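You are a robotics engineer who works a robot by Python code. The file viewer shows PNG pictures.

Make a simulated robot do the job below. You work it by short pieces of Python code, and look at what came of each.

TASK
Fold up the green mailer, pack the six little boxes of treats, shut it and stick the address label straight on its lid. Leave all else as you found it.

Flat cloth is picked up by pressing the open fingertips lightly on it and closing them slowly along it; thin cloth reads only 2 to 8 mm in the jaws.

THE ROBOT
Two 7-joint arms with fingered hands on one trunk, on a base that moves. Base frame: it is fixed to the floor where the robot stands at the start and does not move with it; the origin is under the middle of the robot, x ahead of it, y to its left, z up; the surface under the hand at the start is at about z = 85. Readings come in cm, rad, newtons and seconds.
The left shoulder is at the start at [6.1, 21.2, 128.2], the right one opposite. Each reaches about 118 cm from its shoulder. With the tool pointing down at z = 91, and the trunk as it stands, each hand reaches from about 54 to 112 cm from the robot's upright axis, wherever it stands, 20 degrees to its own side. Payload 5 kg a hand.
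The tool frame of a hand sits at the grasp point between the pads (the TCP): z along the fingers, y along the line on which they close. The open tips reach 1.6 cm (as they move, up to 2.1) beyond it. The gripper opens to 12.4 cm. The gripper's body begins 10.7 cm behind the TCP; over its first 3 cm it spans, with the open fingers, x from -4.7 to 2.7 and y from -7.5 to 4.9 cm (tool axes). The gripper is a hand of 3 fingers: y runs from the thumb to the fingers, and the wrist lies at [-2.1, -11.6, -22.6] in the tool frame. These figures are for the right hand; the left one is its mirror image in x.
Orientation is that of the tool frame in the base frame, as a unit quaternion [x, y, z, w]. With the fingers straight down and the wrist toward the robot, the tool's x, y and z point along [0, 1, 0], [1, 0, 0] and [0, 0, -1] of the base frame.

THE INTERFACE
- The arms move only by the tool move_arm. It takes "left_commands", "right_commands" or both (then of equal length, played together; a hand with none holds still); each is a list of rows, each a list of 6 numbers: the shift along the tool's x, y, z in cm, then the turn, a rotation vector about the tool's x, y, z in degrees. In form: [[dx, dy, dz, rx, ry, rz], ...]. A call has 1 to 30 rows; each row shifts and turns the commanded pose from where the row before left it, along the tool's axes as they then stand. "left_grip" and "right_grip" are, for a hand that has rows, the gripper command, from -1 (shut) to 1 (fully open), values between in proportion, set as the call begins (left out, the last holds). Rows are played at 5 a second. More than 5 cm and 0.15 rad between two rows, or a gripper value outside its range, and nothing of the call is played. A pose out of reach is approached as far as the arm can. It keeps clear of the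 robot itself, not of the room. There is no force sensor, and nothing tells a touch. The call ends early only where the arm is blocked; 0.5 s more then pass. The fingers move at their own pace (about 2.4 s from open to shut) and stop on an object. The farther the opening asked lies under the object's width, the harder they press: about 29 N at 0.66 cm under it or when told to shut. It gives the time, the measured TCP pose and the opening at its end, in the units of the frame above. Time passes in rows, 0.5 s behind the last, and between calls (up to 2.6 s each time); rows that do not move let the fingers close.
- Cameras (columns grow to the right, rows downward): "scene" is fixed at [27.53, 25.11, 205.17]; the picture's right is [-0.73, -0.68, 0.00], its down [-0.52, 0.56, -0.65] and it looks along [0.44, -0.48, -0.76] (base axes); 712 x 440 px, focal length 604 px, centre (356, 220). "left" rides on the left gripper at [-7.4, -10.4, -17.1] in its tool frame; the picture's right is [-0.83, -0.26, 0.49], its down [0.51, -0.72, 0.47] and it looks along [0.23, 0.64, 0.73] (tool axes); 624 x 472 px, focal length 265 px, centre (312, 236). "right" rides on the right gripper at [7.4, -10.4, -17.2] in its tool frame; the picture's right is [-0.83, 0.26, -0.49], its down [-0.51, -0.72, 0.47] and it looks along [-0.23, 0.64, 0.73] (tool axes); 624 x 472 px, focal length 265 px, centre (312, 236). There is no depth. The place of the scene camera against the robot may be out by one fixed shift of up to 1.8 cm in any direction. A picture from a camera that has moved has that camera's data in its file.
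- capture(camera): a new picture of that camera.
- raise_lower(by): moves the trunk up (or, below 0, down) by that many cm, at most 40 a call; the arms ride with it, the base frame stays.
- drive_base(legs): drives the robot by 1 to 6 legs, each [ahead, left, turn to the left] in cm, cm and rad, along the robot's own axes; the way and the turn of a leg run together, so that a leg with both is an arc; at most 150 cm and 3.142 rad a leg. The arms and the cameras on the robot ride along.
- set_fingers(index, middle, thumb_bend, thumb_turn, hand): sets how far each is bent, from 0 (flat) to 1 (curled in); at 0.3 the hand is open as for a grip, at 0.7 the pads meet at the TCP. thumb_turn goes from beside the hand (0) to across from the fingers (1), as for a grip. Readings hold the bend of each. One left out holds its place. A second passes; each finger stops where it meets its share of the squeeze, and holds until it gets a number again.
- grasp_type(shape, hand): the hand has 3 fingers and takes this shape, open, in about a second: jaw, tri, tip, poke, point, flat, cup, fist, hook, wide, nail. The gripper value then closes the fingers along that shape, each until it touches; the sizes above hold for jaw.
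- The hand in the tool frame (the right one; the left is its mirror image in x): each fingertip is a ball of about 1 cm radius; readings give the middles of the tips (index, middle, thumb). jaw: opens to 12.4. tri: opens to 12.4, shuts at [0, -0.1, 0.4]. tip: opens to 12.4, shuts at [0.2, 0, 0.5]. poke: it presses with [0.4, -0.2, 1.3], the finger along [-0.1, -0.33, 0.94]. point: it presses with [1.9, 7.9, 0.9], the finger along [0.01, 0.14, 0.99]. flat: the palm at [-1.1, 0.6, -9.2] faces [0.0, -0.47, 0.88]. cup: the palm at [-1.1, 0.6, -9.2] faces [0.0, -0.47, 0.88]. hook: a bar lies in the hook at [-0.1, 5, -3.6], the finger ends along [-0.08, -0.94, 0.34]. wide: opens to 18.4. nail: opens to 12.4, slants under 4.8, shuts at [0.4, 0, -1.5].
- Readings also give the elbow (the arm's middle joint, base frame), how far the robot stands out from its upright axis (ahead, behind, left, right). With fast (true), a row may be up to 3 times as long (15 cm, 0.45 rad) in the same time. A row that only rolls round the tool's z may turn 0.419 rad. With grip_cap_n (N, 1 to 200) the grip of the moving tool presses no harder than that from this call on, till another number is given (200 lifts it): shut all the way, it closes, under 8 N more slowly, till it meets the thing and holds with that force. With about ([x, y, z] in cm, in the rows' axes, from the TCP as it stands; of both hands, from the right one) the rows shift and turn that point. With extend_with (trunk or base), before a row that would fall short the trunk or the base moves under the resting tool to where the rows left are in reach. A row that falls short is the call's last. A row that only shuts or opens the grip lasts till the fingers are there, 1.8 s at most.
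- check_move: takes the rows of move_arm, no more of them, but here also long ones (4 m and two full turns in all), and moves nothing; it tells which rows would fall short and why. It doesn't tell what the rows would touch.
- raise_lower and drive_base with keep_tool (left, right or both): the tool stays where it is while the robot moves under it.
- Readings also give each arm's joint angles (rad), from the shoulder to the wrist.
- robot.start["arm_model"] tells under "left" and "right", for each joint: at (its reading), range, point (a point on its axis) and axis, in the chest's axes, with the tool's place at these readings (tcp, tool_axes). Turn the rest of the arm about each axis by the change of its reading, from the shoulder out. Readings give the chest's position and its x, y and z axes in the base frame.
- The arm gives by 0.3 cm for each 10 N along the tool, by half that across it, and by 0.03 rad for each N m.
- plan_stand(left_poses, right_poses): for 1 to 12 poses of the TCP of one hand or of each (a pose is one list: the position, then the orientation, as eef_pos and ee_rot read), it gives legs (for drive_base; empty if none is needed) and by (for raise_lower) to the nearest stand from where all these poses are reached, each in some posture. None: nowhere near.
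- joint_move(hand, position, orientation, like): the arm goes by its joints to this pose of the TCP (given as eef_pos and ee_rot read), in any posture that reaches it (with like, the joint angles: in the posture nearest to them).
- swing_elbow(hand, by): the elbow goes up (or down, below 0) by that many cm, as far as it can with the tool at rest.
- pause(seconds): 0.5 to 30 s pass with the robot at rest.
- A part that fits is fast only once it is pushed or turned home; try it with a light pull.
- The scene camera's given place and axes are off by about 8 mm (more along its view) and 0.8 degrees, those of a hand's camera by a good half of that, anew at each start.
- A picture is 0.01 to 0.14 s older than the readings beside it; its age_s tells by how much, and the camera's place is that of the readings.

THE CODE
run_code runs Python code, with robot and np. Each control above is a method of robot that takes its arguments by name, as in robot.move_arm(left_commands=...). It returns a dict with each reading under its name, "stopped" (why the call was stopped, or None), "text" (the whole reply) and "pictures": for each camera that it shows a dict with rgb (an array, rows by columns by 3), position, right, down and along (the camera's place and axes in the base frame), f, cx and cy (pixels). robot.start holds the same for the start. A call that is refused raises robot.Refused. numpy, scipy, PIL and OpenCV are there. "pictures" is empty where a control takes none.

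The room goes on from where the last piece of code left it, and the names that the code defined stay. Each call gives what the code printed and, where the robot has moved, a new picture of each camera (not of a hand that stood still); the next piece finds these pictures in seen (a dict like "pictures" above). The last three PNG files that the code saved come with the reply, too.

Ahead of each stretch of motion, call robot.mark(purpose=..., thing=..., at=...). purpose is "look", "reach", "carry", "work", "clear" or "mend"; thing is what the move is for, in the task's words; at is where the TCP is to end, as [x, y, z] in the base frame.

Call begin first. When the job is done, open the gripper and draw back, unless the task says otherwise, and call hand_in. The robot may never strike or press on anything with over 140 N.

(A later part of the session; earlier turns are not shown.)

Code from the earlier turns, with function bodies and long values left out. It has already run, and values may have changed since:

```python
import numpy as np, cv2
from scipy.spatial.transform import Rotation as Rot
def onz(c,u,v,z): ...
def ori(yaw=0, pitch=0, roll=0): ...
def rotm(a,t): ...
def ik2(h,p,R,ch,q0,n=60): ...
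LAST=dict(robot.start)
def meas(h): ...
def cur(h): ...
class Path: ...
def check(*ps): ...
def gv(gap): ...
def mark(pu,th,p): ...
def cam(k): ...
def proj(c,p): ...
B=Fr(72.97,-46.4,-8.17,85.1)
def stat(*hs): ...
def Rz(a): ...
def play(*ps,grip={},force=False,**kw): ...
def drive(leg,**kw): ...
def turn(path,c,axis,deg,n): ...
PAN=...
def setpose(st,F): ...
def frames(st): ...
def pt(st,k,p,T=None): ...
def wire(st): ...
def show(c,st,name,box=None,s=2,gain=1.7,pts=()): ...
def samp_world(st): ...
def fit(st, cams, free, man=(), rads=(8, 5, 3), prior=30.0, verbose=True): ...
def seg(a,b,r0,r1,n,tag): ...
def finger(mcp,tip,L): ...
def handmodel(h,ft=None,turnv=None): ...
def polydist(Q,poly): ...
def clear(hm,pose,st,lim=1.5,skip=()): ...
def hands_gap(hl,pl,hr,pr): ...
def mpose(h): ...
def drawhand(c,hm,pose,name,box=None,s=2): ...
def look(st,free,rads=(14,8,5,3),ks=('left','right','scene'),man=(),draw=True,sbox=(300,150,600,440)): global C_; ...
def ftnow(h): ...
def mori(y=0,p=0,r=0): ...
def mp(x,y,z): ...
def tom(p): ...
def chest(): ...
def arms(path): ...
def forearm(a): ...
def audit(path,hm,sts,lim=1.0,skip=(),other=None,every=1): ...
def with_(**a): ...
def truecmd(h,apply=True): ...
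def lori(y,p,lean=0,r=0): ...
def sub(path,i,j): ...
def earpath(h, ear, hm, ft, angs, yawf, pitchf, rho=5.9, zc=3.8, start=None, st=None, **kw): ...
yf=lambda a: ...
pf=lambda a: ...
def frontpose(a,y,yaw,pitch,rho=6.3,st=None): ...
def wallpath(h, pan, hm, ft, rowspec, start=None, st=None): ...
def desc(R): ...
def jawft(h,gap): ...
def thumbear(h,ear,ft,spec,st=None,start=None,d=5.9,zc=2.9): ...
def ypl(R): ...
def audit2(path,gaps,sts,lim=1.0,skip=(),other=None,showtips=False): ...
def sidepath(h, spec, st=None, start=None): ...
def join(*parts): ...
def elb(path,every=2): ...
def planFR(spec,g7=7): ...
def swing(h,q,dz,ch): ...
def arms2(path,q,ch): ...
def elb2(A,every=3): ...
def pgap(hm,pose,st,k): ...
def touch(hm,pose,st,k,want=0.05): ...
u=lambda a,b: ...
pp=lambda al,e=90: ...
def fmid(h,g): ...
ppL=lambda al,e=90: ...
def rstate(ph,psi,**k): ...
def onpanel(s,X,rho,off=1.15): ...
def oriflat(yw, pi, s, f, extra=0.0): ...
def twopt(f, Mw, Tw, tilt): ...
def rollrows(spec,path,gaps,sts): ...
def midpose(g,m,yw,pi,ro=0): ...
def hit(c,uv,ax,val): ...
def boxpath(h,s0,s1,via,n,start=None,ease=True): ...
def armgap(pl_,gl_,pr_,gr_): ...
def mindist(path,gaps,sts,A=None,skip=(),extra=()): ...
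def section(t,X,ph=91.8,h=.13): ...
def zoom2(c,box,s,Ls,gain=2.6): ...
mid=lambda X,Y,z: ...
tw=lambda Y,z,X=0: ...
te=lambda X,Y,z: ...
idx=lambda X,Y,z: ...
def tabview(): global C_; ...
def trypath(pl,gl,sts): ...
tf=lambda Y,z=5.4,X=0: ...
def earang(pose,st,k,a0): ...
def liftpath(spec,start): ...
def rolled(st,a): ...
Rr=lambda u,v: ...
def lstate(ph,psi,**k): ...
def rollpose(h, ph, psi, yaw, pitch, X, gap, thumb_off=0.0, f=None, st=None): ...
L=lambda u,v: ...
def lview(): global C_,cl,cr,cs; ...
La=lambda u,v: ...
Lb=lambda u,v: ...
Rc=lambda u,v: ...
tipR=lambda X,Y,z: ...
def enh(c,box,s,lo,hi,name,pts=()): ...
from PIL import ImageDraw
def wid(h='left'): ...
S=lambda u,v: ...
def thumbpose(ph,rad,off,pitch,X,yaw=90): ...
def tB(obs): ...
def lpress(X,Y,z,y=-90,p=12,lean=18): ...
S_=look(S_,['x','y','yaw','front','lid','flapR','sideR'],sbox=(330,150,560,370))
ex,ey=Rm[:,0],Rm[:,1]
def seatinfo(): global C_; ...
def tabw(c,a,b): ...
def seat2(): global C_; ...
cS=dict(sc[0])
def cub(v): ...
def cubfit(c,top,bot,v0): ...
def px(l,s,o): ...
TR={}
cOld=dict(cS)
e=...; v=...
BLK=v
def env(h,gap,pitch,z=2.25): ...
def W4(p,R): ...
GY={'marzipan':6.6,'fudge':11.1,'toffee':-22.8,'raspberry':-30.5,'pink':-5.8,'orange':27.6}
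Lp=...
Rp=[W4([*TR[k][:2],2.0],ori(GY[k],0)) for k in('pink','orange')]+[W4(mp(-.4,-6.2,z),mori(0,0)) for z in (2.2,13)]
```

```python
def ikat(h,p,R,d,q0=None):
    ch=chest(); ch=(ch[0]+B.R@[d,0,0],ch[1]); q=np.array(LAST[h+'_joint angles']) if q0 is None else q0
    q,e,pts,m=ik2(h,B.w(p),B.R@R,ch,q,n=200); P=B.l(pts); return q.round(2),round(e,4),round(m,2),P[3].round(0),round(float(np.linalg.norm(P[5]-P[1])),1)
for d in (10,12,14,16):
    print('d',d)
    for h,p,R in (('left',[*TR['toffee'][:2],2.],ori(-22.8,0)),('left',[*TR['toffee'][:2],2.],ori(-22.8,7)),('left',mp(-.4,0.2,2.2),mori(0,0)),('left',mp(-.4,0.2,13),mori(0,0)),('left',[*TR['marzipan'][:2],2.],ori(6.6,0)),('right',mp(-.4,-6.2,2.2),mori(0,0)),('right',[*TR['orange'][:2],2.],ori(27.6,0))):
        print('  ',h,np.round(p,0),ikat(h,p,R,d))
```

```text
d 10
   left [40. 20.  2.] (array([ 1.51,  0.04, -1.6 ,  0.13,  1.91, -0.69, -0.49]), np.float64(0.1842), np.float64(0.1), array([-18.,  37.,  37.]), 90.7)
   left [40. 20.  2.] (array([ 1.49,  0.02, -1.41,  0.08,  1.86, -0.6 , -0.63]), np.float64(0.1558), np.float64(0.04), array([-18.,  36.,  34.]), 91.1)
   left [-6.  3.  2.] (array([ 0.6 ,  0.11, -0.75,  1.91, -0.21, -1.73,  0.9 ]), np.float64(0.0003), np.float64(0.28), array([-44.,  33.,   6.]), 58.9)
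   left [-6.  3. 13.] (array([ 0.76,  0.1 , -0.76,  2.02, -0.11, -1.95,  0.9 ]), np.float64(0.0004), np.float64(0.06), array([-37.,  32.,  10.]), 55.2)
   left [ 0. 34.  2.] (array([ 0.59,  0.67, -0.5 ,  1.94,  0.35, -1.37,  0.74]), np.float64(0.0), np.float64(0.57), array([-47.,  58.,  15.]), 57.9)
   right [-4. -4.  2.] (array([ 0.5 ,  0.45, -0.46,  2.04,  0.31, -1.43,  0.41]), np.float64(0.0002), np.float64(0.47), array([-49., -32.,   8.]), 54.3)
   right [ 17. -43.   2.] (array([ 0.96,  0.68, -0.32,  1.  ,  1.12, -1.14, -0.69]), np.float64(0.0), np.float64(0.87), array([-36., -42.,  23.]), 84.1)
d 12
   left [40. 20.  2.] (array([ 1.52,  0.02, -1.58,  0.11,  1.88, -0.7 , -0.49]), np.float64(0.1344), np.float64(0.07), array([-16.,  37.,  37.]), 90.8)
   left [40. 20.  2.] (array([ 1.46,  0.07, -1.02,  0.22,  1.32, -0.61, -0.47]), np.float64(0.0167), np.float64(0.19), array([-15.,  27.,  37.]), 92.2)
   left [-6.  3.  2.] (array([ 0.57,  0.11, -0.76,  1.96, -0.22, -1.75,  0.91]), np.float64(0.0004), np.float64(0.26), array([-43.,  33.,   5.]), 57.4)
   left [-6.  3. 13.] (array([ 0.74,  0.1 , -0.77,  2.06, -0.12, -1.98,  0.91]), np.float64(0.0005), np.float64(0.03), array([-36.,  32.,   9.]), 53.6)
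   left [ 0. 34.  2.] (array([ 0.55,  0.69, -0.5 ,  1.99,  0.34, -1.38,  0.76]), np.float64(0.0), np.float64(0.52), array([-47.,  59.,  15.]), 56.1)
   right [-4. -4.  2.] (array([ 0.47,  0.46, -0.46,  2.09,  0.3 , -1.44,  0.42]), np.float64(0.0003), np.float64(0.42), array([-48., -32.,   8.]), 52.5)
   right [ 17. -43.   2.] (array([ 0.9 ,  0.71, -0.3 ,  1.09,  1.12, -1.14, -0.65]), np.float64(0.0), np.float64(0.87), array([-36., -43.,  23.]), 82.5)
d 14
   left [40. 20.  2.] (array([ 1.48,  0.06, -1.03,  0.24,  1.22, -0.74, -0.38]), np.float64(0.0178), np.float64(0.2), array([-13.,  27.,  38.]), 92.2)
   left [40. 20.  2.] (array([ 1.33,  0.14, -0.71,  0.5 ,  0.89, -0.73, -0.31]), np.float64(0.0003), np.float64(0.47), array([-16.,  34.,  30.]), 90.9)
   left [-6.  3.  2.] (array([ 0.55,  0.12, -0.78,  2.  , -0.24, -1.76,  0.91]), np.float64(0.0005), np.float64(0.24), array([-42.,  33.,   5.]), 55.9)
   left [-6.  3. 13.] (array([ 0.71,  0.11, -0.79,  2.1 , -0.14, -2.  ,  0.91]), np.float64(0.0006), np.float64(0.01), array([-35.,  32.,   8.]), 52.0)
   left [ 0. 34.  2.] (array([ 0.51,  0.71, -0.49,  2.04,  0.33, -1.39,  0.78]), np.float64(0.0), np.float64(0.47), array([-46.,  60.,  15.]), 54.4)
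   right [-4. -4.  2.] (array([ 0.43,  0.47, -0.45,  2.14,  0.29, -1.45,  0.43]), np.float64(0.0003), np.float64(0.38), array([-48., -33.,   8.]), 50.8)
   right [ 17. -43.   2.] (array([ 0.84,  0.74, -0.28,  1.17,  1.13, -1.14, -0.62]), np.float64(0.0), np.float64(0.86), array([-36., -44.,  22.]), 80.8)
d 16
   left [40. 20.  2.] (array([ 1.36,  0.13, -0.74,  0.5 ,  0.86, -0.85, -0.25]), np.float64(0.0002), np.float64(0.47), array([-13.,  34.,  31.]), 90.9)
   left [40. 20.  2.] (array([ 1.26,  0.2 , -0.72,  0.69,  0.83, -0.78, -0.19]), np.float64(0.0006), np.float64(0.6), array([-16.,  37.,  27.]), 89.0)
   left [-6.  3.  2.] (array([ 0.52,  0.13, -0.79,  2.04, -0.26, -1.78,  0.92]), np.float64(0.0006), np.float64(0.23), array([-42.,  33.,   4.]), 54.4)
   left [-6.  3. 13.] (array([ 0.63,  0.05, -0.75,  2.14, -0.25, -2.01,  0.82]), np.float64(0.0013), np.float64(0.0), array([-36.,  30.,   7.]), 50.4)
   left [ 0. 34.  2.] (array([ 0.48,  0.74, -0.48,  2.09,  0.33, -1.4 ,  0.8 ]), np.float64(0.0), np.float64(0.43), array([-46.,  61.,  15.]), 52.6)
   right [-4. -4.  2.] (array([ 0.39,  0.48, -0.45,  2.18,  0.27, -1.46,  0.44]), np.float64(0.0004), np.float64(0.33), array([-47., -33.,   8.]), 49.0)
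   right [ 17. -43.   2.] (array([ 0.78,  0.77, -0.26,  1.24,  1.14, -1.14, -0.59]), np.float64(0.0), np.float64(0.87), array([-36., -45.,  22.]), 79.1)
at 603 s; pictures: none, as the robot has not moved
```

```python
for k in TR: TR[k]=np.array(TR[k]); a,b=(6.2,5.0) if TR[k][3]>TR[k][4] else (5.0,6.2); TR[k][3:]=a,b,2.25
OB={k:v.copy() for k,v in TR.items()}; OB['block']=BLK.copy(); OZ={k:0. for k in OB}
OB['label']=np.array([28.6,37.0,11,3.4,8,0.1]); OZ['label']=6.9
def cubd(C,k):
    x,y,yaw,a,b,h=OB[k]; q=(C-[x,y,OZ[k]+h/2])@Rz(yaw); d=np.abs(q)-[a/2,b/2,h/2]
    return np.linalg.norm(d.clip(0),axis=1)+np.minimum(d.max(1),0)
def aud(path,gaps,sts=None,held=None,skip=(),lim=1.5,quiet=False):
    # held: (name, (p_rel,R_rel)) treat in tool frame
    A=arms(path); h=path.h; out=[]; rows=path.rows(); sts=sts or [S_]
    for i,(p,R) in enumerate(path.P):
        s=sts[min(i,len(sts)-1)]; hm=handmodel(h,jawft(h,gaps[min(i,len(gaps)-1)]),1.0); fa=forearm(A[i])
        CC=np.vstack([hm[0]@R.T+p,fa[0]]); rr=np.r_[hm[1],fa[1]]; tg=hm[2]+fa[2]
        if held is not None:
            P_=held[1]@R.T+p; CC=np.vstack([CC,P_]); rr=np.r_[rr,np.zeros(len(P_))]; tg=tg+['held']*len(P_)
        L=[]; T=frames(s)
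        dx=-17.8-CC[:,0]; dt=np.where(dx>0,np.where(CC[:,2]>0,np.hypot(dx,CC[:,2]),dx),CC[:,2])-rr; L.append((dt.min(),'table',tg[dt.argmin()]))
        d=49.1-CC[:,0]-rr; L.append((d.min(),'backwall',tg[d.argmin()]))
        d=CC[:,1]-rr+69; L.append((d.min(),'sidewall',tg[d.argmin()]))
        d=np.hypot((23-CC[:,0]).clip(0),(CC[:,1]+22).clip(0))-rr; d=np.where(CC[:,2]-rr<32,d,99); L.append((d.min(),'card',tg[d.argmin()]))
        for k in PAN:
            if k in skip or k[:3]=='ear': continue
            d=polydist((CC-T[k][1])@T[k][0],PAN[k][3])-rr-.12; L.append((d.min(),k,tg[d.argmin()]))
        for k in OB:
            if k in skip or (held is not None and k==held[0]): continue
            d=cubd(CC,k)-rr; L.append((d.min(),k,tg[d.argmin()]))
        L.sort(); out.append(L[0][0])
        big=i and (np.linalg.norm(rows[i-1][:3])>5 or np.linalg.norm(rows[i-1][3:])>8.55)
        msg=' '.join('%s/%s %.1f'%(k,t,m) for m,k,t in L[:4] if m<lim)
        if not quiet and (msg or big or A[i][4]<0.2 or A[i][3]>3e-3): print(' ',i,'BIG' if big else '','m%.2f'%A[i][4] if A[i][4]<0.2 else '','ERR' if A[i][3]>3e-3 else '',msg)
    print(h,'n',len(rows),'margin %.2f'%min(a[4] for a in A),'min|q6| %.2f'%min(abs(a[2][5]) for a in A),'q',A[-1][2].round(1),'el',A[-1][0].round(0),'step %.1f %.1f'%(np.linalg.norm(np.array(rows)[:,:3],axis=1).max(),np.linalg.norm(np.array(rows)[:,3:],axis=1).max()))
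    return out
def gpose(k,h,pitch=0,z=2.0,yaw=None):
    R=ori(GY[k] if yaw is None else yaw,pitch); sx=-1 if h=='left' else 1
    c=np.array([*TR[k][:2],z-0.5]); return c-R@np.array([-0.2*sx,0,0.5]),R
def ramp(a,b,n,rate=0.95): return [a+np.clip(b-a,-rate*i,rate*i) for i in range(n)]
pG,RG=gpose('marzipan','left',2); p0,_=cur('left')
pl=Path('left').to(pG+[0,0,5.0],RG,via=[p0+[-1,5,2],[-11,14,15],[-6.5,29,13]],v=4.0,w=0.135)
gl=ramp(0,9.2,len(pl.P)); aud(pl,gl)
pG2,RG2=gpose('pink','right',2); p0,R0=cur('right')
pr=Path('right').to(p0+[0,0,7.6]-0.8*ex,R0,n=3).to(pG2+[0,0,5.0],RG2,via=[[-3.5,-16,13],[2,-27,12]],v=4.0,w=0.14)
gr=ramp(2,8.0,len(pr.P)); aud(pr,gr)
print([a for a in armgap(pl,gl,pr,gr)][:6])
```

```text
7    flapL/middle2 1.5
  8    flapL/middle2 -0.8
  9    flapL/index1 -1.0
left n 12 margin 0.49 min|q6| 0.99 q [ 0.8  0.6 -0.5  1.7  0.4 -1.4  0.7] el [-49.  55.  17.] step 3.8 7.3
  0    sideR/thumbT 0.1 innerR/middleT 0.9 flapR/flange 1.5
  1    sideR/thumbT 0.6 spineR/thumb3 1.3 innerR/thumbT 1.3
  2    spineR/thumbT 1.1 sideR/thumbT 1.1
  8    flapR/middle1 0.7
right n 17 margin 0.30 min|q6| 1.18 q [ 1.   0.5 -0.3  1.3  0.5 -1.2  0.3] el [-43. -35.  20.] step 2.5 7.6
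[(0.6, 'middle2', 'palm'), (-0.4, 'middleT', 'index1'), (0.0, 'middle2', 'index1'), (2.4, 'index2', 'index1'), (6.8, 'index2', 'index1'), (12.0, 'index1', 'index1')]
at 603 s; pictures: none, as the robot has not moved
```

```python
p0,_=cur('left')
pl=Path('left').to(pG+[0,0,5.0],RG,via=[p0+[-3,5,1.5],[-14.5,12,14.5],[-11,28,13],[-4,33.2,10.5]],v=4.0,w=0.135)
gl=ramp(0,9.2,len(pl.P)); aud(pl,gl,lim=2)
p0,R0=cur('right')
pr=Path('right').wait(1).to(p0+[0,0,7.0]-0.8*ex,R0,n=3).to(pG2+[0,0,5.0],RG2,via=[[-4.5,-16,12.5],[0,-27,12]],v=4.0,w=0.145)
gr=ramp(2,8.0,len(pr.P)); aud(pr,gr,lim=2)
print([a for a in armgap(pl,gl,pr,gr)][:6]); check(pl,pr)
pO,RO=gpose('orange','right',6); print(ikat('right',pO,RO,0),ikat('right',*gpose('orange','right',0),0))
```

```text
9    flapL/middle2 0.8
  10    flapL/index1 1.3
left n 13 margin 0.42 min|q6| 0.99 q [ 0.8  0.6 -0.5  1.7  0.4 -1.4  0.7] el [-49.  55.  17.] step 3.7 6.8
  0    sideR/thumbT 0.1 innerR/middleT 0.9 flapR/flange 1.5 base/middleT 1.8
  1    sideR/thumbT 0.6 innerR/thumbT 1.3 flapR/flange 1.5 base/middleT 1.8
  2    sideR/thumbT 1.0 spineR/thumb3 1.7 innerR/thumbT 1.8
  3    sideR/thumbT 1.5 spineR/thumbT 1.5
  6    spineR/middleT 1.9 innerR/middleT 1.9 sideR/middleT 1.9
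  9    flapR/middle1 1.5
right n 17 margin 0.31 min|q6| 1.18 q [ 1.   0.5 -0.3  1.3  0.5 -1.2  0.2] el [-43. -35.  20.] step 2.3 8.2
[(0.6, 'middle2', 'palm'), (0.6, 'middleT', 'index1'), (1.3, 'middle2', 'index1'), (3.3, 'middle2', 'index1'), (5.4, 'index2', 'index1'), (10.0, 'index2', 'index1')]
17 rows; every row is in reach
left fingertips at the last pose, as now bent (base frame): [[78.9, -14.2, 91.6], [78.9, -11.8, 91.5], [78.6, -12.9, 92.0]]
right fingertips at the last pose, as now bent (base frame): [[83.7, -77.7, 91.6], [83.1, -80.0, 91.6], [79.6, -77.6, 91.6]]
(array([ 1.29,  0.5 , -0.32,  0.4 ,  1.17, -1.  , -1.06]), np.float64(0.0001), np.float64(0.37), array([-35., -35.,  31.]), 91.6) (array([ 1.43,  0.45, -0.37,  0.16,  1.1 , -0.99, -1.1 ]), np.float64(0.0063), np.float64(0.12), array([-31., -32.,  37.]), 92.3)
at 603 s; pictures: scene
```

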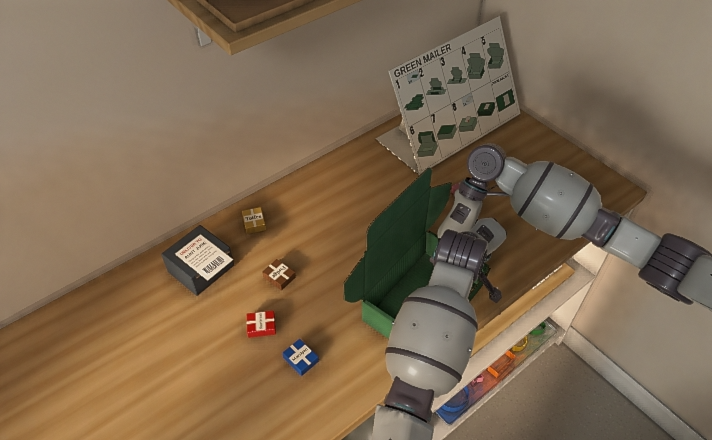

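```python
p0,_=cur('left')
pl=Path('left').to(pG+[0,0,5.0],RG,via=[p0+[-4,4,1.0],[-15,12,14.5],[-13,28,13],[-5.5,34,10.5]],v=3.6,w=0.125)
gl=ramp(0,9.2,len(pl.P)); dl=aud(pl,gl,lim=2)
p0,R0=cur('right')
pr=Path('right').wait(1).to(p0+[0,0,7.0]-0.8*ex,R0,n=3).to(pG2+[0,0,5.0],RG2,via=[[-5,-16,13],[-0.8,-27.5,12]],v=4.0,w=0.145)
gr=ramp(2,8.0,len(pr.P)); dr=aud(pr,gr,lim=1.3)
ag=armgap(pl,gl,pr,gr); print(ag[:4])
assert min(dl)>1.5 and min(dr[4:])>1.5 and min(a[0] for a in ag)>=0.55
mark('reach','marzipan and pink boxes of treats',pl.P[-1][0])
r=play(pl,pr,grip={'left':gv(9.2),'right':gv(8.0)},grip_cap_n=12)
stat()
def showcub(c,ks,name,box=None,s=2):
    x0,y0,x1,y1=box or (0,0,c['rgb'].shape[1],c['rgb'].shape[0]); im=enh(c,(x0,y0,x1,y1),s,0,220,name); d=ImageDraw.Draw(im)
    for k in ks:
        t,b=cub(OB[k]); t[:,2]+=OZ[k]; b[:,2]+=OZ[k]
        if ((B.w(t)-c['position'])@c['along']).min()<3: continue
        U=(proj(c,B.w(t))-[x0,y0])*s; V=(proj(c,B.w(b))-[x0,y0])*s
        for i in range(4):
            for a_,b_ in((U[i],U[(i+1)%4]),(V[i],V[(i+1)%4]),(U[i],V[i])): d.line([tuple(a_),tuple(b_)],fill=(0,255,255))
    im.save(name)
C_={k:cam(k) for k in('left','right','scene')}
showcub(C_['left'],OB,'a.png'); showcub(C_['right'],OB,'b.png')
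S_=fit(S_,[C_['scene'],C_['left'],C_['right']],['x','y','yaw','front','lid','flapR','flapL','tuck']); show(C_['scene'],S_,'c.png',(330,150,520,370),5)
```

```text
left n 14 margin 0.40 min|q6| 0.99 q [ 0.8  0.6 -0.5  1.7  0.4 -1.4  0.7] el [-49.  55.  17.] step 3.6 6.3
  0    sideR/thumbT 0.1 innerR/middleT 0.9
  1    sideR/thumbT 0.6
  2    sideR/thumbT 1.0
right n 17 margin 0.31 min|q6| 1.18 q [ 1.   0.5 -0.3  1.3  0.5 -1.2  0.2] el [-43. -35.  20.] step 2.3 8.2
[(0.6, 'middle2', 'palm'), (1.1, 'middleT', 'index1'), (1.6, 'middle2', 'index1'), (3.1, 'middle2', 'index1')]
left tcp [ 0.6  33.44  6.85] dev [ 0.14 -0.05 -0.15] rot dev [-0.03 -0.19 -0.21] gap 9.33 [0.41, 0.4, 0.39, 0.99]
   tips [[6.19, 33.18, 6.57], [6.03, 35.53, 6.67], [-5.07, 32.73, 6.19]] elbow [-49.  55.  17.] q [ 0.8   0.59 -0.54  1.74  0.38 -1.36  0.66]
right tcp [ 13.12 -30.24   6.93] dev [ 0.2  -0.12 -0.07] rot dev [ 0.24 -0.12  0.17] gap 7.73 [0.44, 0.44, 0.46, 1.0]
   tips [[18.14, -29.84, 6.66], [18.04, -32.3, 6.6], [8.05, -29.85, 6.38]] elbow [-43. -35.  20.] q [ 0.96  0.52 -0.35  1.25  0.48 -1.17  0.24]
163 pts, med res 0.60; x -5.23(0.1), y 3.04(0.0), yaw 13.04(0.2), front 83.99(1.7), lid 1.95(0.4), flapR 16.43(1.9), flapL 0.46(0.7), tuck -0.38(1.3)
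at 608 s; pictures: scene, right, left, a.png, b.png, c.png
```

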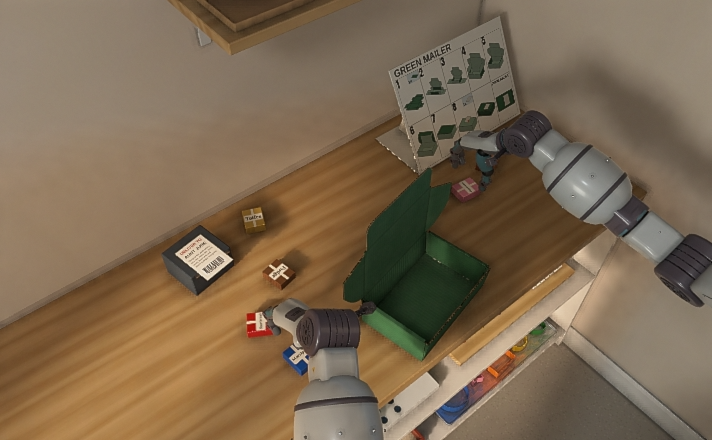

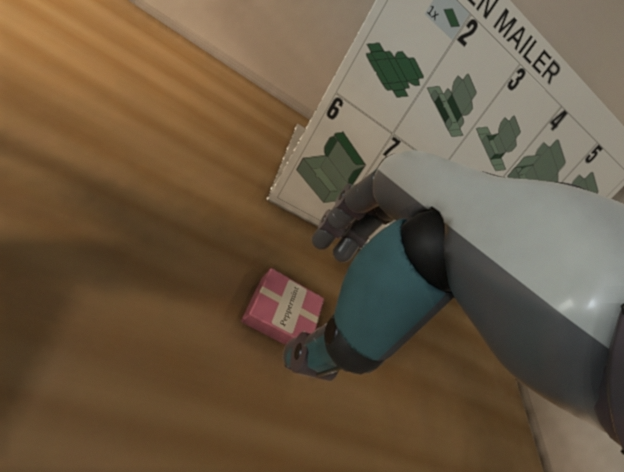

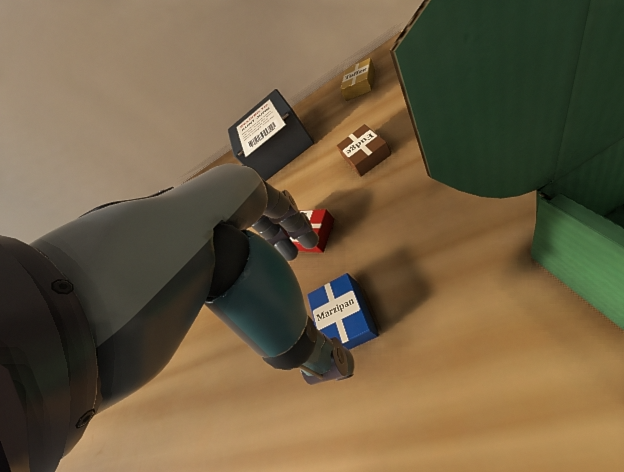

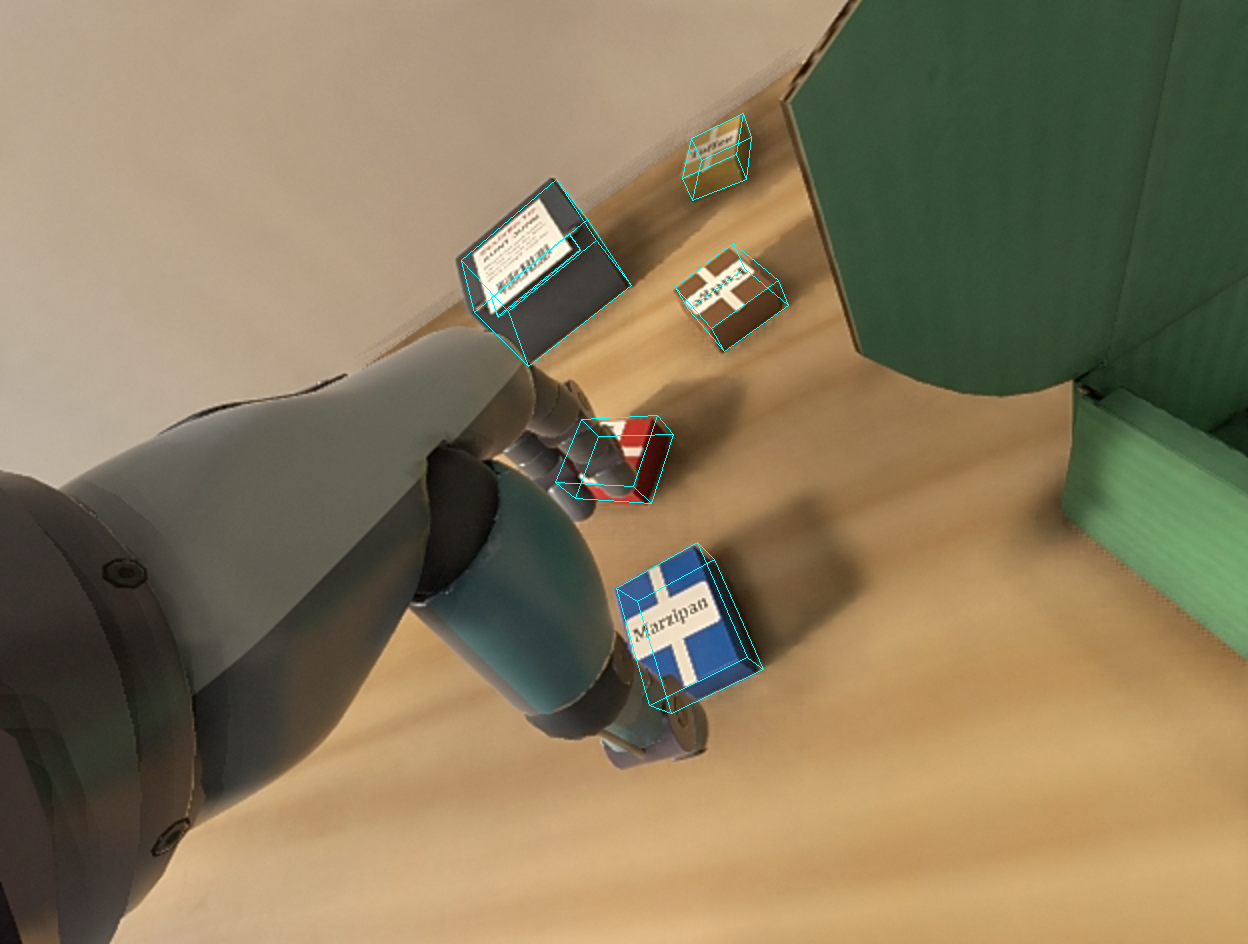

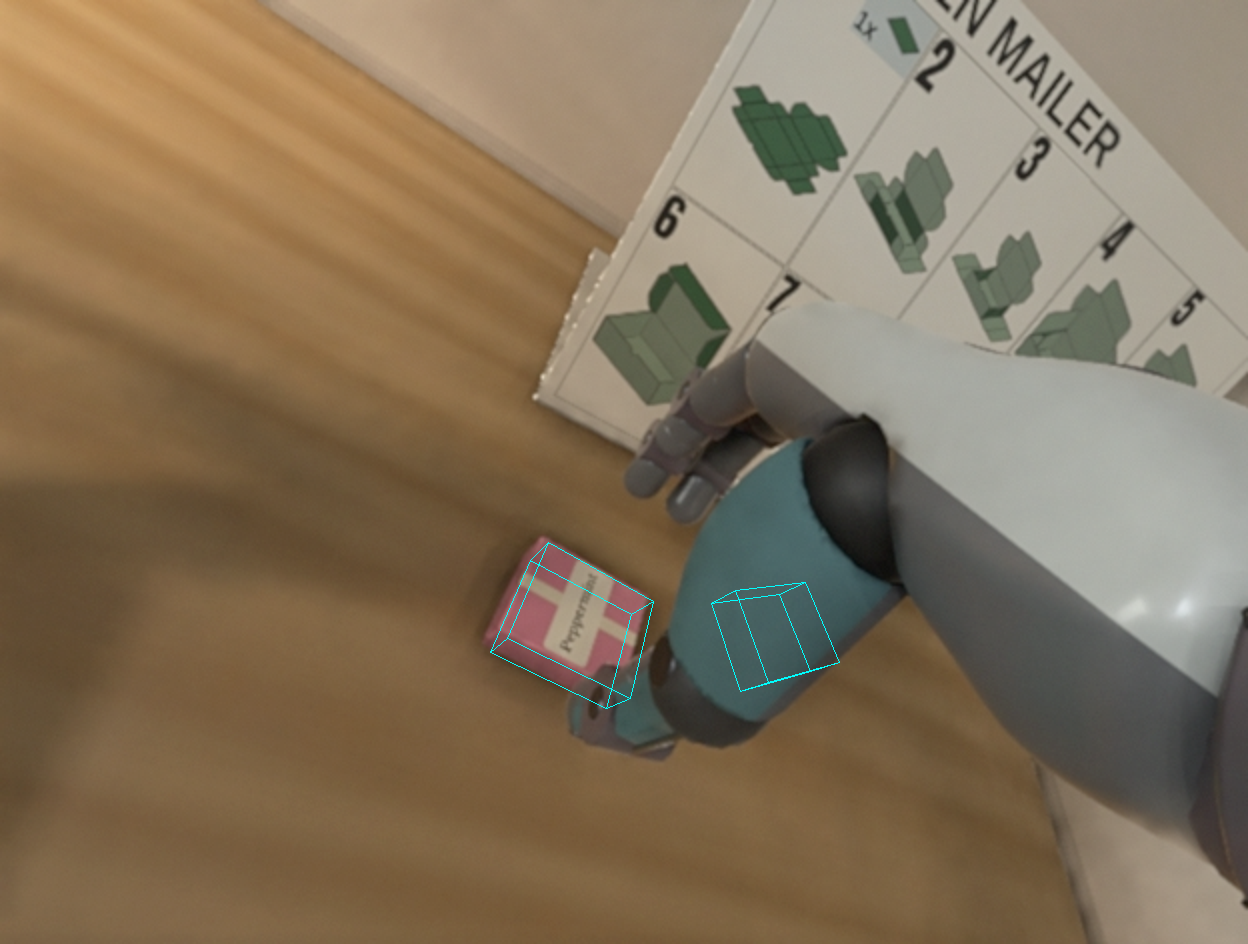

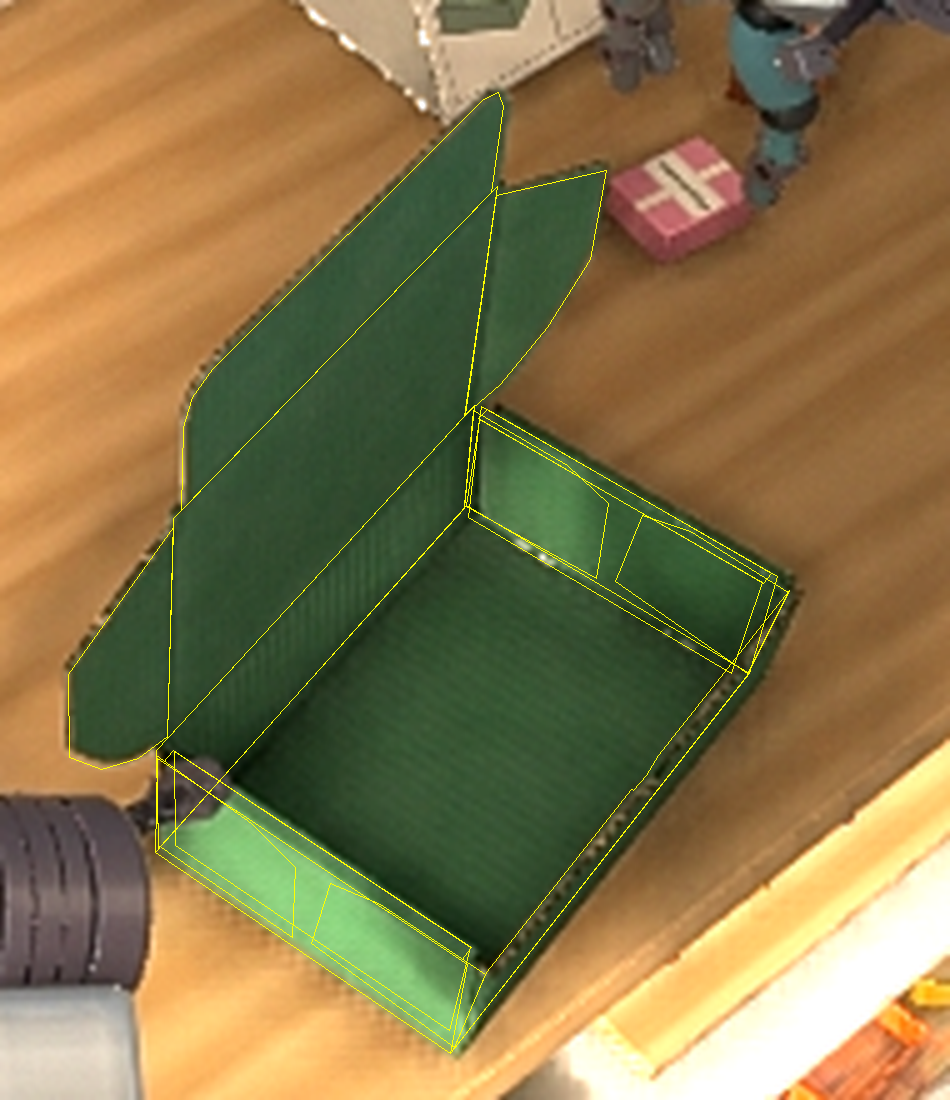

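```python
S_.update(x=-5.45,y=2.75,yaw=12.8,front=85.5); Rm=Rz(S_['yaw']); ex,ey=Rm[:,0],Rm[:,1]
TR['pink'][:2]+=[0.1,0.25]; OB['pink']=TR['pink'].copy()
pG,RG=gpose('marzipan','left',2,z=2.1); pG2,RG2=gpose('pink','right',2,z=2.05)
pG-=[0.1,0,0]; pG2-=[0.15,-0.1,0]
mark('reach','marzipan and pink boxes of treats',pG)
r=play(Path('left').to(pG,RG,n=4),Path('right').to(pG2,RG2,n=4))
r=play(Path('left').wait(2),Path('right').wait(2),grip={'left':-1,'right':-1},grip_cap_n=12)
stat()
C_={k:cam(k) for k in('left','right','scene')}
showcub(C_['left'],OB,'a.png',(220,180,440,400),4); showcub(C_['right'],OB,'b.png',(184,180,404,400),4)
```

```text
left tcp [ 0.35 33.5   1.85] dev [-0.02  0.01 -0.25] rot dev [-0.03 -0.19 -0.21] gap 5.57 [0.54, 0.53, 0.51, 1.0]
   tips [[3.9, 33.02, 1.48], [3.76, 35.45, 1.48], [-3.71, 33.08, 1.32]] elbow [-51.  55.  16.] q [ 0.76  0.59 -0.56  1.69  0.35 -1.27  0.67]
right tcp [ 12.97 -29.81   1.92] dev [ 0.1  -0.04 -0.13] rot dev [ 0.08 -0.12  0.16] gap 4.47 [0.56, 0.56, 0.56, 1.0]
   tips [[16.21, -29.19, 1.58], [15.96, -31.65, 1.52], [9.45, -29.5, 1.52]] elbow [-44. -34.  19.] q [ 0.93  0.49 -0.36  1.19  0.46 -1.09  0.24]
at 612 s; pictures: scene, right, left, a.png, b.png
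```

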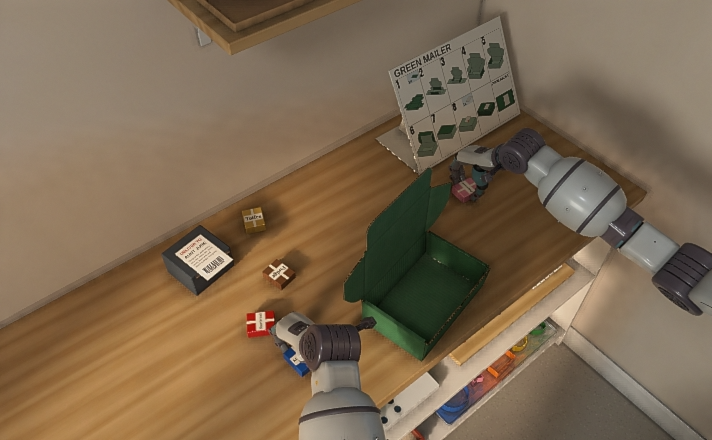

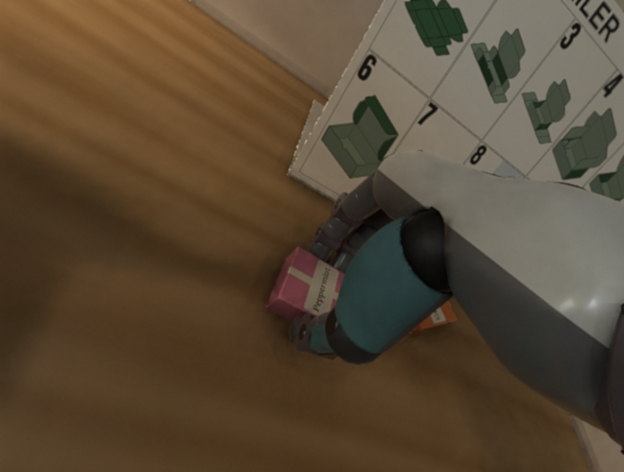

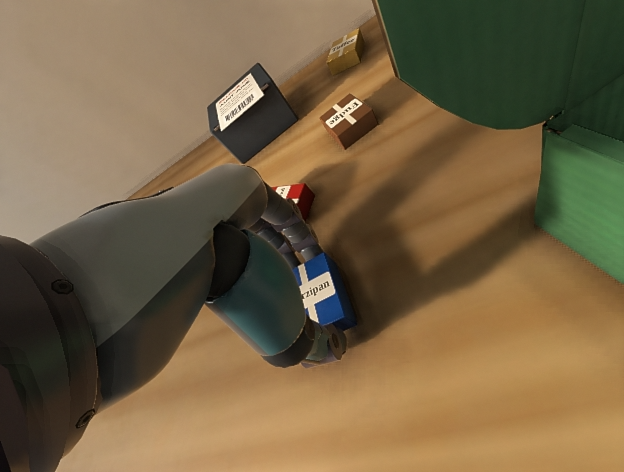

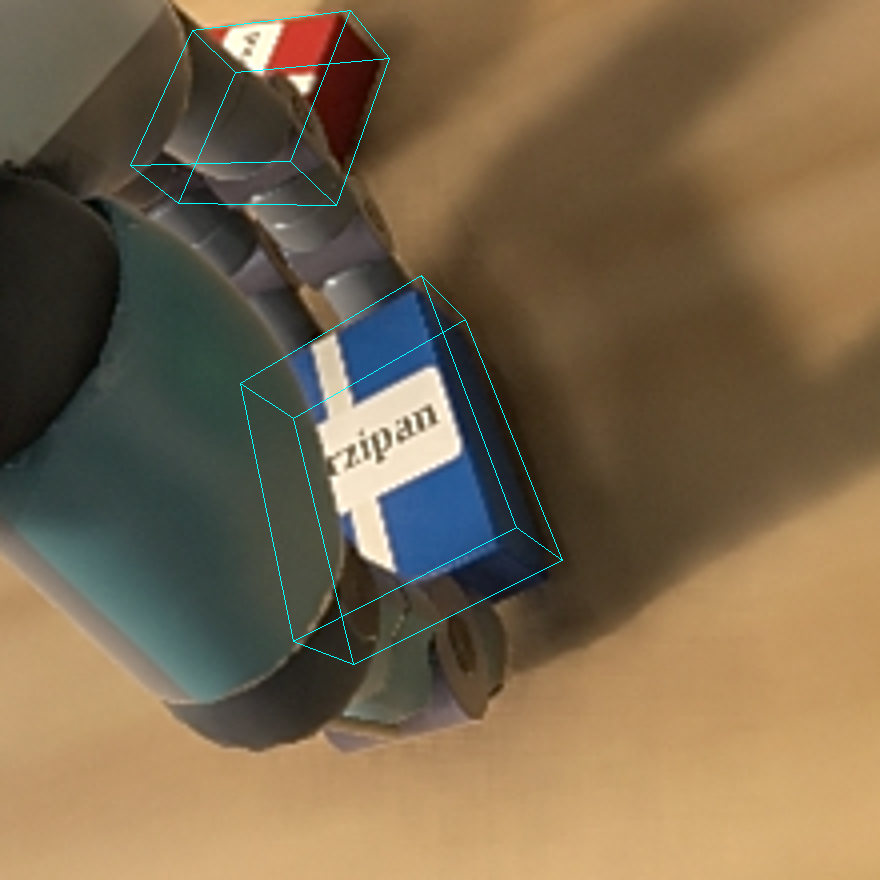

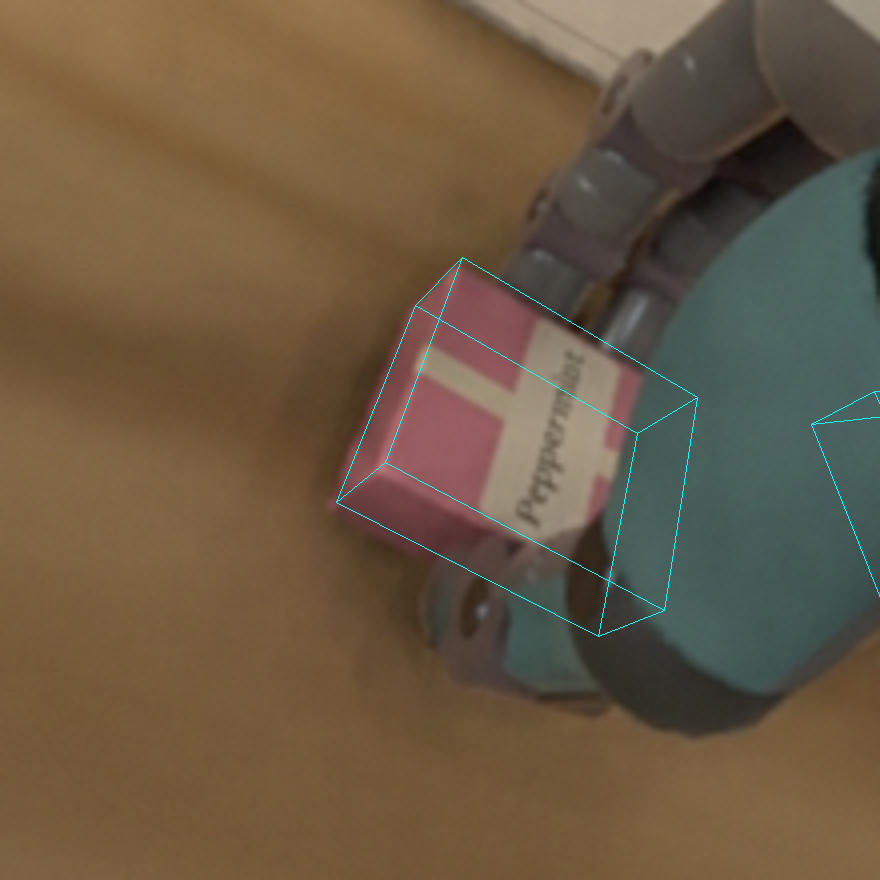

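```python
for k in TR:
    a,b=(6.0,4.85) if TR[k][3]>TR[k][4] else (4.85,6.0); TR[k][3:]=a,b,2.25; OB[k]=TR[k].copy()
OB['marzipan'][:3]=0.05,33.85,5.5; OB['pink'][:3]=12.9,-30.05,-5.8
HELD={}
def take(h,k):
    p,R=meas(h); p=B.l(p); R=B.R.T@R; t,b=cub(OB[k]); c=np.r_[OB[k][:2],0]
    P=np.vstack([t,b,(t+np.roll(t,1,0))/2,(b+np.roll(b,1,0))/2])
    pc,Rc=cur(h); HELD[h]=dict(k=k,P=(P-p)@R,c=(c-p)@R,Rc=Rc,yaw=OB[k][2],zc=pc[2],dims=OB[k][3:].copy()); del OB[k]
def ppose(h,X,Y,zb,turn=0):
    H=HELD[h]; dy=(S_['yaw']-H['yaw']+45)%90-45+turn; R=Rz(dy)@H['Rc']; p=mp(X,Y,0)-R@H['c']; p[2]=H['zc']+zb; H['new']=(np.r_[mp(X,Y,0)[:2],H['yaw']+dy,H['dims']],zb); return p,R
def put(h):
    H=HELD.pop(h); OB[H['k']],OZ[H['k']]=H['new']
def hd(h): return (HELD[h]['k'],HELD[h]['P'])
def tilt(R,deg): return R@rotm([1,0,0],-np.radians(deg))
take('left','marzipan'); take('right','pink')
pP,RP=ppose('left',-0.5,0.3,0.24); p0,R0=cur('left')
pl=Path('left').to(pP+[0,0,10.0],RP,via=[p0+[-0.5,0,3.5],[-7,31,10.5],mp(-2.0,17,13),mp(-1.5,7,13)],v=3.6)
aud(pl,[5.6],held=hd('left'),lim=2)
pd=Path('left',pl.P[-1]).to(pP,RP,n=5); aud(pd,[5.6],held=hd('left'),lim=1.5)
pP2,RP2=ppose('right',-0.5,-6.0,0.24); p0,R0=cur('right')
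pW=mp(-2.2,-21,12.5)
pr=Path('right').to(pW,RP2,via=[p0+[-0.5,0,3.5],[5,-27,10.5]],n=len(pl))
aud(pr,[4.5],held=hd('right'),lim=2)
print(armgap(pl,[5.6],pr,[4.5])[-3:], armgap(pd,[5.6],Path('right',pr.P[-1]),[4.5]))
```

```text
0    table/held 0.2
  4    flapL/index1 1.2
  5    flapL/index1 -0.6
  6    flapL/middle1 0.5
  7    flapL/middle1 1.5 lid/index1 1.9
  11    lid/middle1 1.9
left n 11 margin 0.20 min|q6| 1.28 q [ 0.9  0.1 -0.8  1.8  0.  -1.8  1. ] el [-41.  34.  15.] step 3.4 0.7
  5    base/held 0.3 table/held 0.5
left n 5 margin 0.21 min|q6| 1.63 q [ 0.8  0.2 -0.8  1.7 -0.1 -1.6  1. ] el [-45.  35.  11.] step 2.0 0.0
  0    table/held 0.1
right n 11 margin 0.63 min|q6| 1.10 q [ 0.7  0.6 -0.3  1.8  0.6 -1.4  0.2] el [-52. -40.  17.] step 2.1 1.7
[(10.1, 'cam', 'cam'), (5.1, 'cam', 'cam'), (0.6, 'cam', 'cam')] [(0.6, 'cam', 'cam'), (1.0, 'cam', 'cam'), (2.0, 'cam', 'cam'), (3.4, 'cam', 'cam'), (5.1, 'cam', 'cam'), (6.8, 'cam', 'cam')]
at 612 s; pictures: none, as the robot has not moved
```

```python
p0,R0=cur('left')
pl=Path('left').to(pP+[-0.3,0,9.5],RP,via=[p0+[-0.6,0,3.0],[-7.5,33.5,9.5],[-12.3,24,12.5],mp(-2.6,10,12.8)],v=3.7)
dl=aud(pl,[5.6],held=hd('left'),lim=2)
p0,R0=cur('right'); pW=mp(-3,-25.5,11.5)
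pr=Path('right').to(pW,RP2,via=[p0+[-0.5,0,3.5],[7,-28.5,9.5]],n=len(pl))
dr=aud(pr,[4.5],held=hd('right'),lim=2)
ag=armgap(pl,[5.6],pr,[4.5]); print(ag[-3:])
assert min(dl[1:])>1.4 and min(dr[1:])>1.2 and min(a[0] for a in ag)>2.5
mark('carry','marzipan box of treats',pP)
r=play(pl,pr); stat()
S1=look(S_,['x','y','yaw','front','lid','flapR','flapL'],sbox=(330,150,560,370))
```

```text
0    table/held 0.2
  5    flapL/index1 0.9
  6    flapL/middle1 1.6
left n 11 margin 0.20 min|q6| 1.28 q [ 0.9  0.1 -0.8  1.8  0.  -1.8  1. ] el [-41.  34.  14.] step 3.5 0.7
  0    table/held 0.1
  1    table/held 1.9
right n 11 margin 0.68 min|q6| 1.10 q [ 0.7  0.7 -0.3  1.8  0.7 -1.3  0.2] el [-53. -42.  18.] step 1.9 1.7
[(13.9, 'cam', 'cam'), (9.2, 'cam', 'cam'), (5.0, 'cam', 'cam')]
Traceback (most recent call last):
  File "code277", line 8, in <module>
    assert min(dl[1:])>1.4 and min(dr[1:])>1.2 and min(a[0] for a in ag)>2.5
           ^^^^^^^^^^^^^^^^^^^^^^^^^^^^^^^^^^^^^^^^^^^^^^^^^^^^^^^^^^^^^^^^^
AssertionError
at 612 s; pictures: none, as the robot has not moved
```

```python
p0,R0=cur('left')
pl=Path('left').to(pP+[-0.3,0,9.5],RP,via=[p0+[-0.8,0,3.0],[-9.5,33.5,9.5],[-13.6,24,12.5],mp(-2.8,10,12.8)],v=3.7)
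dl=aud(pl,[5.6],held=hd('left'),lim=2)
p0,R0=cur('right')
pr=Path('right').to(pW,RP2,via=[p0+[-0.5,0,3.5],[7,-28.5,9.5]],n=len(pl))
dr=aud(pr,[4.5],held=hd('right'),lim=2)
ag=armgap(pl,[5.6],pr,[4.5]); print(ag[-3:])
assert min(dl[1:])>1.4 and min(dr[1:])>1.2 and min(a[0] for a in ag)>2.5
mark('carry','marzipan box of treats',pP)
r=play(pl,pr); stat()
S1=look(S_,['x','y','yaw','front','lid','flapR','flapL'],sbox=(330,150,560,370))
```

```text
0    table/held 0.2
  5    flapL/index1 1.9
left n 11 margin 0.20 min|q6| 1.28 q [ 0.9  0.1 -0.8  1.8  0.  -1.8  1. ] el [-41.  34.  14.] step 3.6 0.7
  0    table/held 0.1
  1    table/held 1.9
right n 11 margin 0.68 min|q6| 1.10 q [ 0.7  0.7 -0.3  1.8  0.7 -1.3  0.2] el [-53. -42.  18.] step 1.9 1.7
[(14.0, 'cam', 'cam'), (9.3, 'cam', 'cam'), (5.0, 'cam', 'cam')]
left tcp [-6.    2.62 11.89] dev [-0.05 -0.    0.05] rot dev [-0.01 -0.03 -0.3 ] gap 5.52 [0.54, 0.53, 0.51, 1.0]
   tips [[-2.42, 2.59, 11.51], [-2.87, 4.99, 11.51], [-9.98, 1.69, 11.38]] elbow [-41.  35.  14.] q [ 0.93  0.15 -0.82  1.78  0.01 -1.79  1.01]
right tcp [ -2.58 -22.67  11.5 ] dev [0.15 0.11 0.  ] rot dev [ 0.03 -0.19  0.15] gap 4.44 [0.57, 0.56, 0.56, 1.0]
   tips [[0.3, -21.05, 11.16], [0.85, -23.46, 11.11], [-6.0, -23.5, 11.09]] elbow [-53. -42.  18.] q [ 0.71  0.69 -0.3   1.8   0.71 -1.31  0.18]
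223 pts, med res 0.46; x -5.32(0.0), y 2.83(0.0), yaw 12.28(0.1), front 85.95(0.5), lid 1.60(0.2), flapR 9.27(0.9), flapL 2.14(0.8)
at 615 s; pictures: scene, right, left, a.png, b.png, c.png
```

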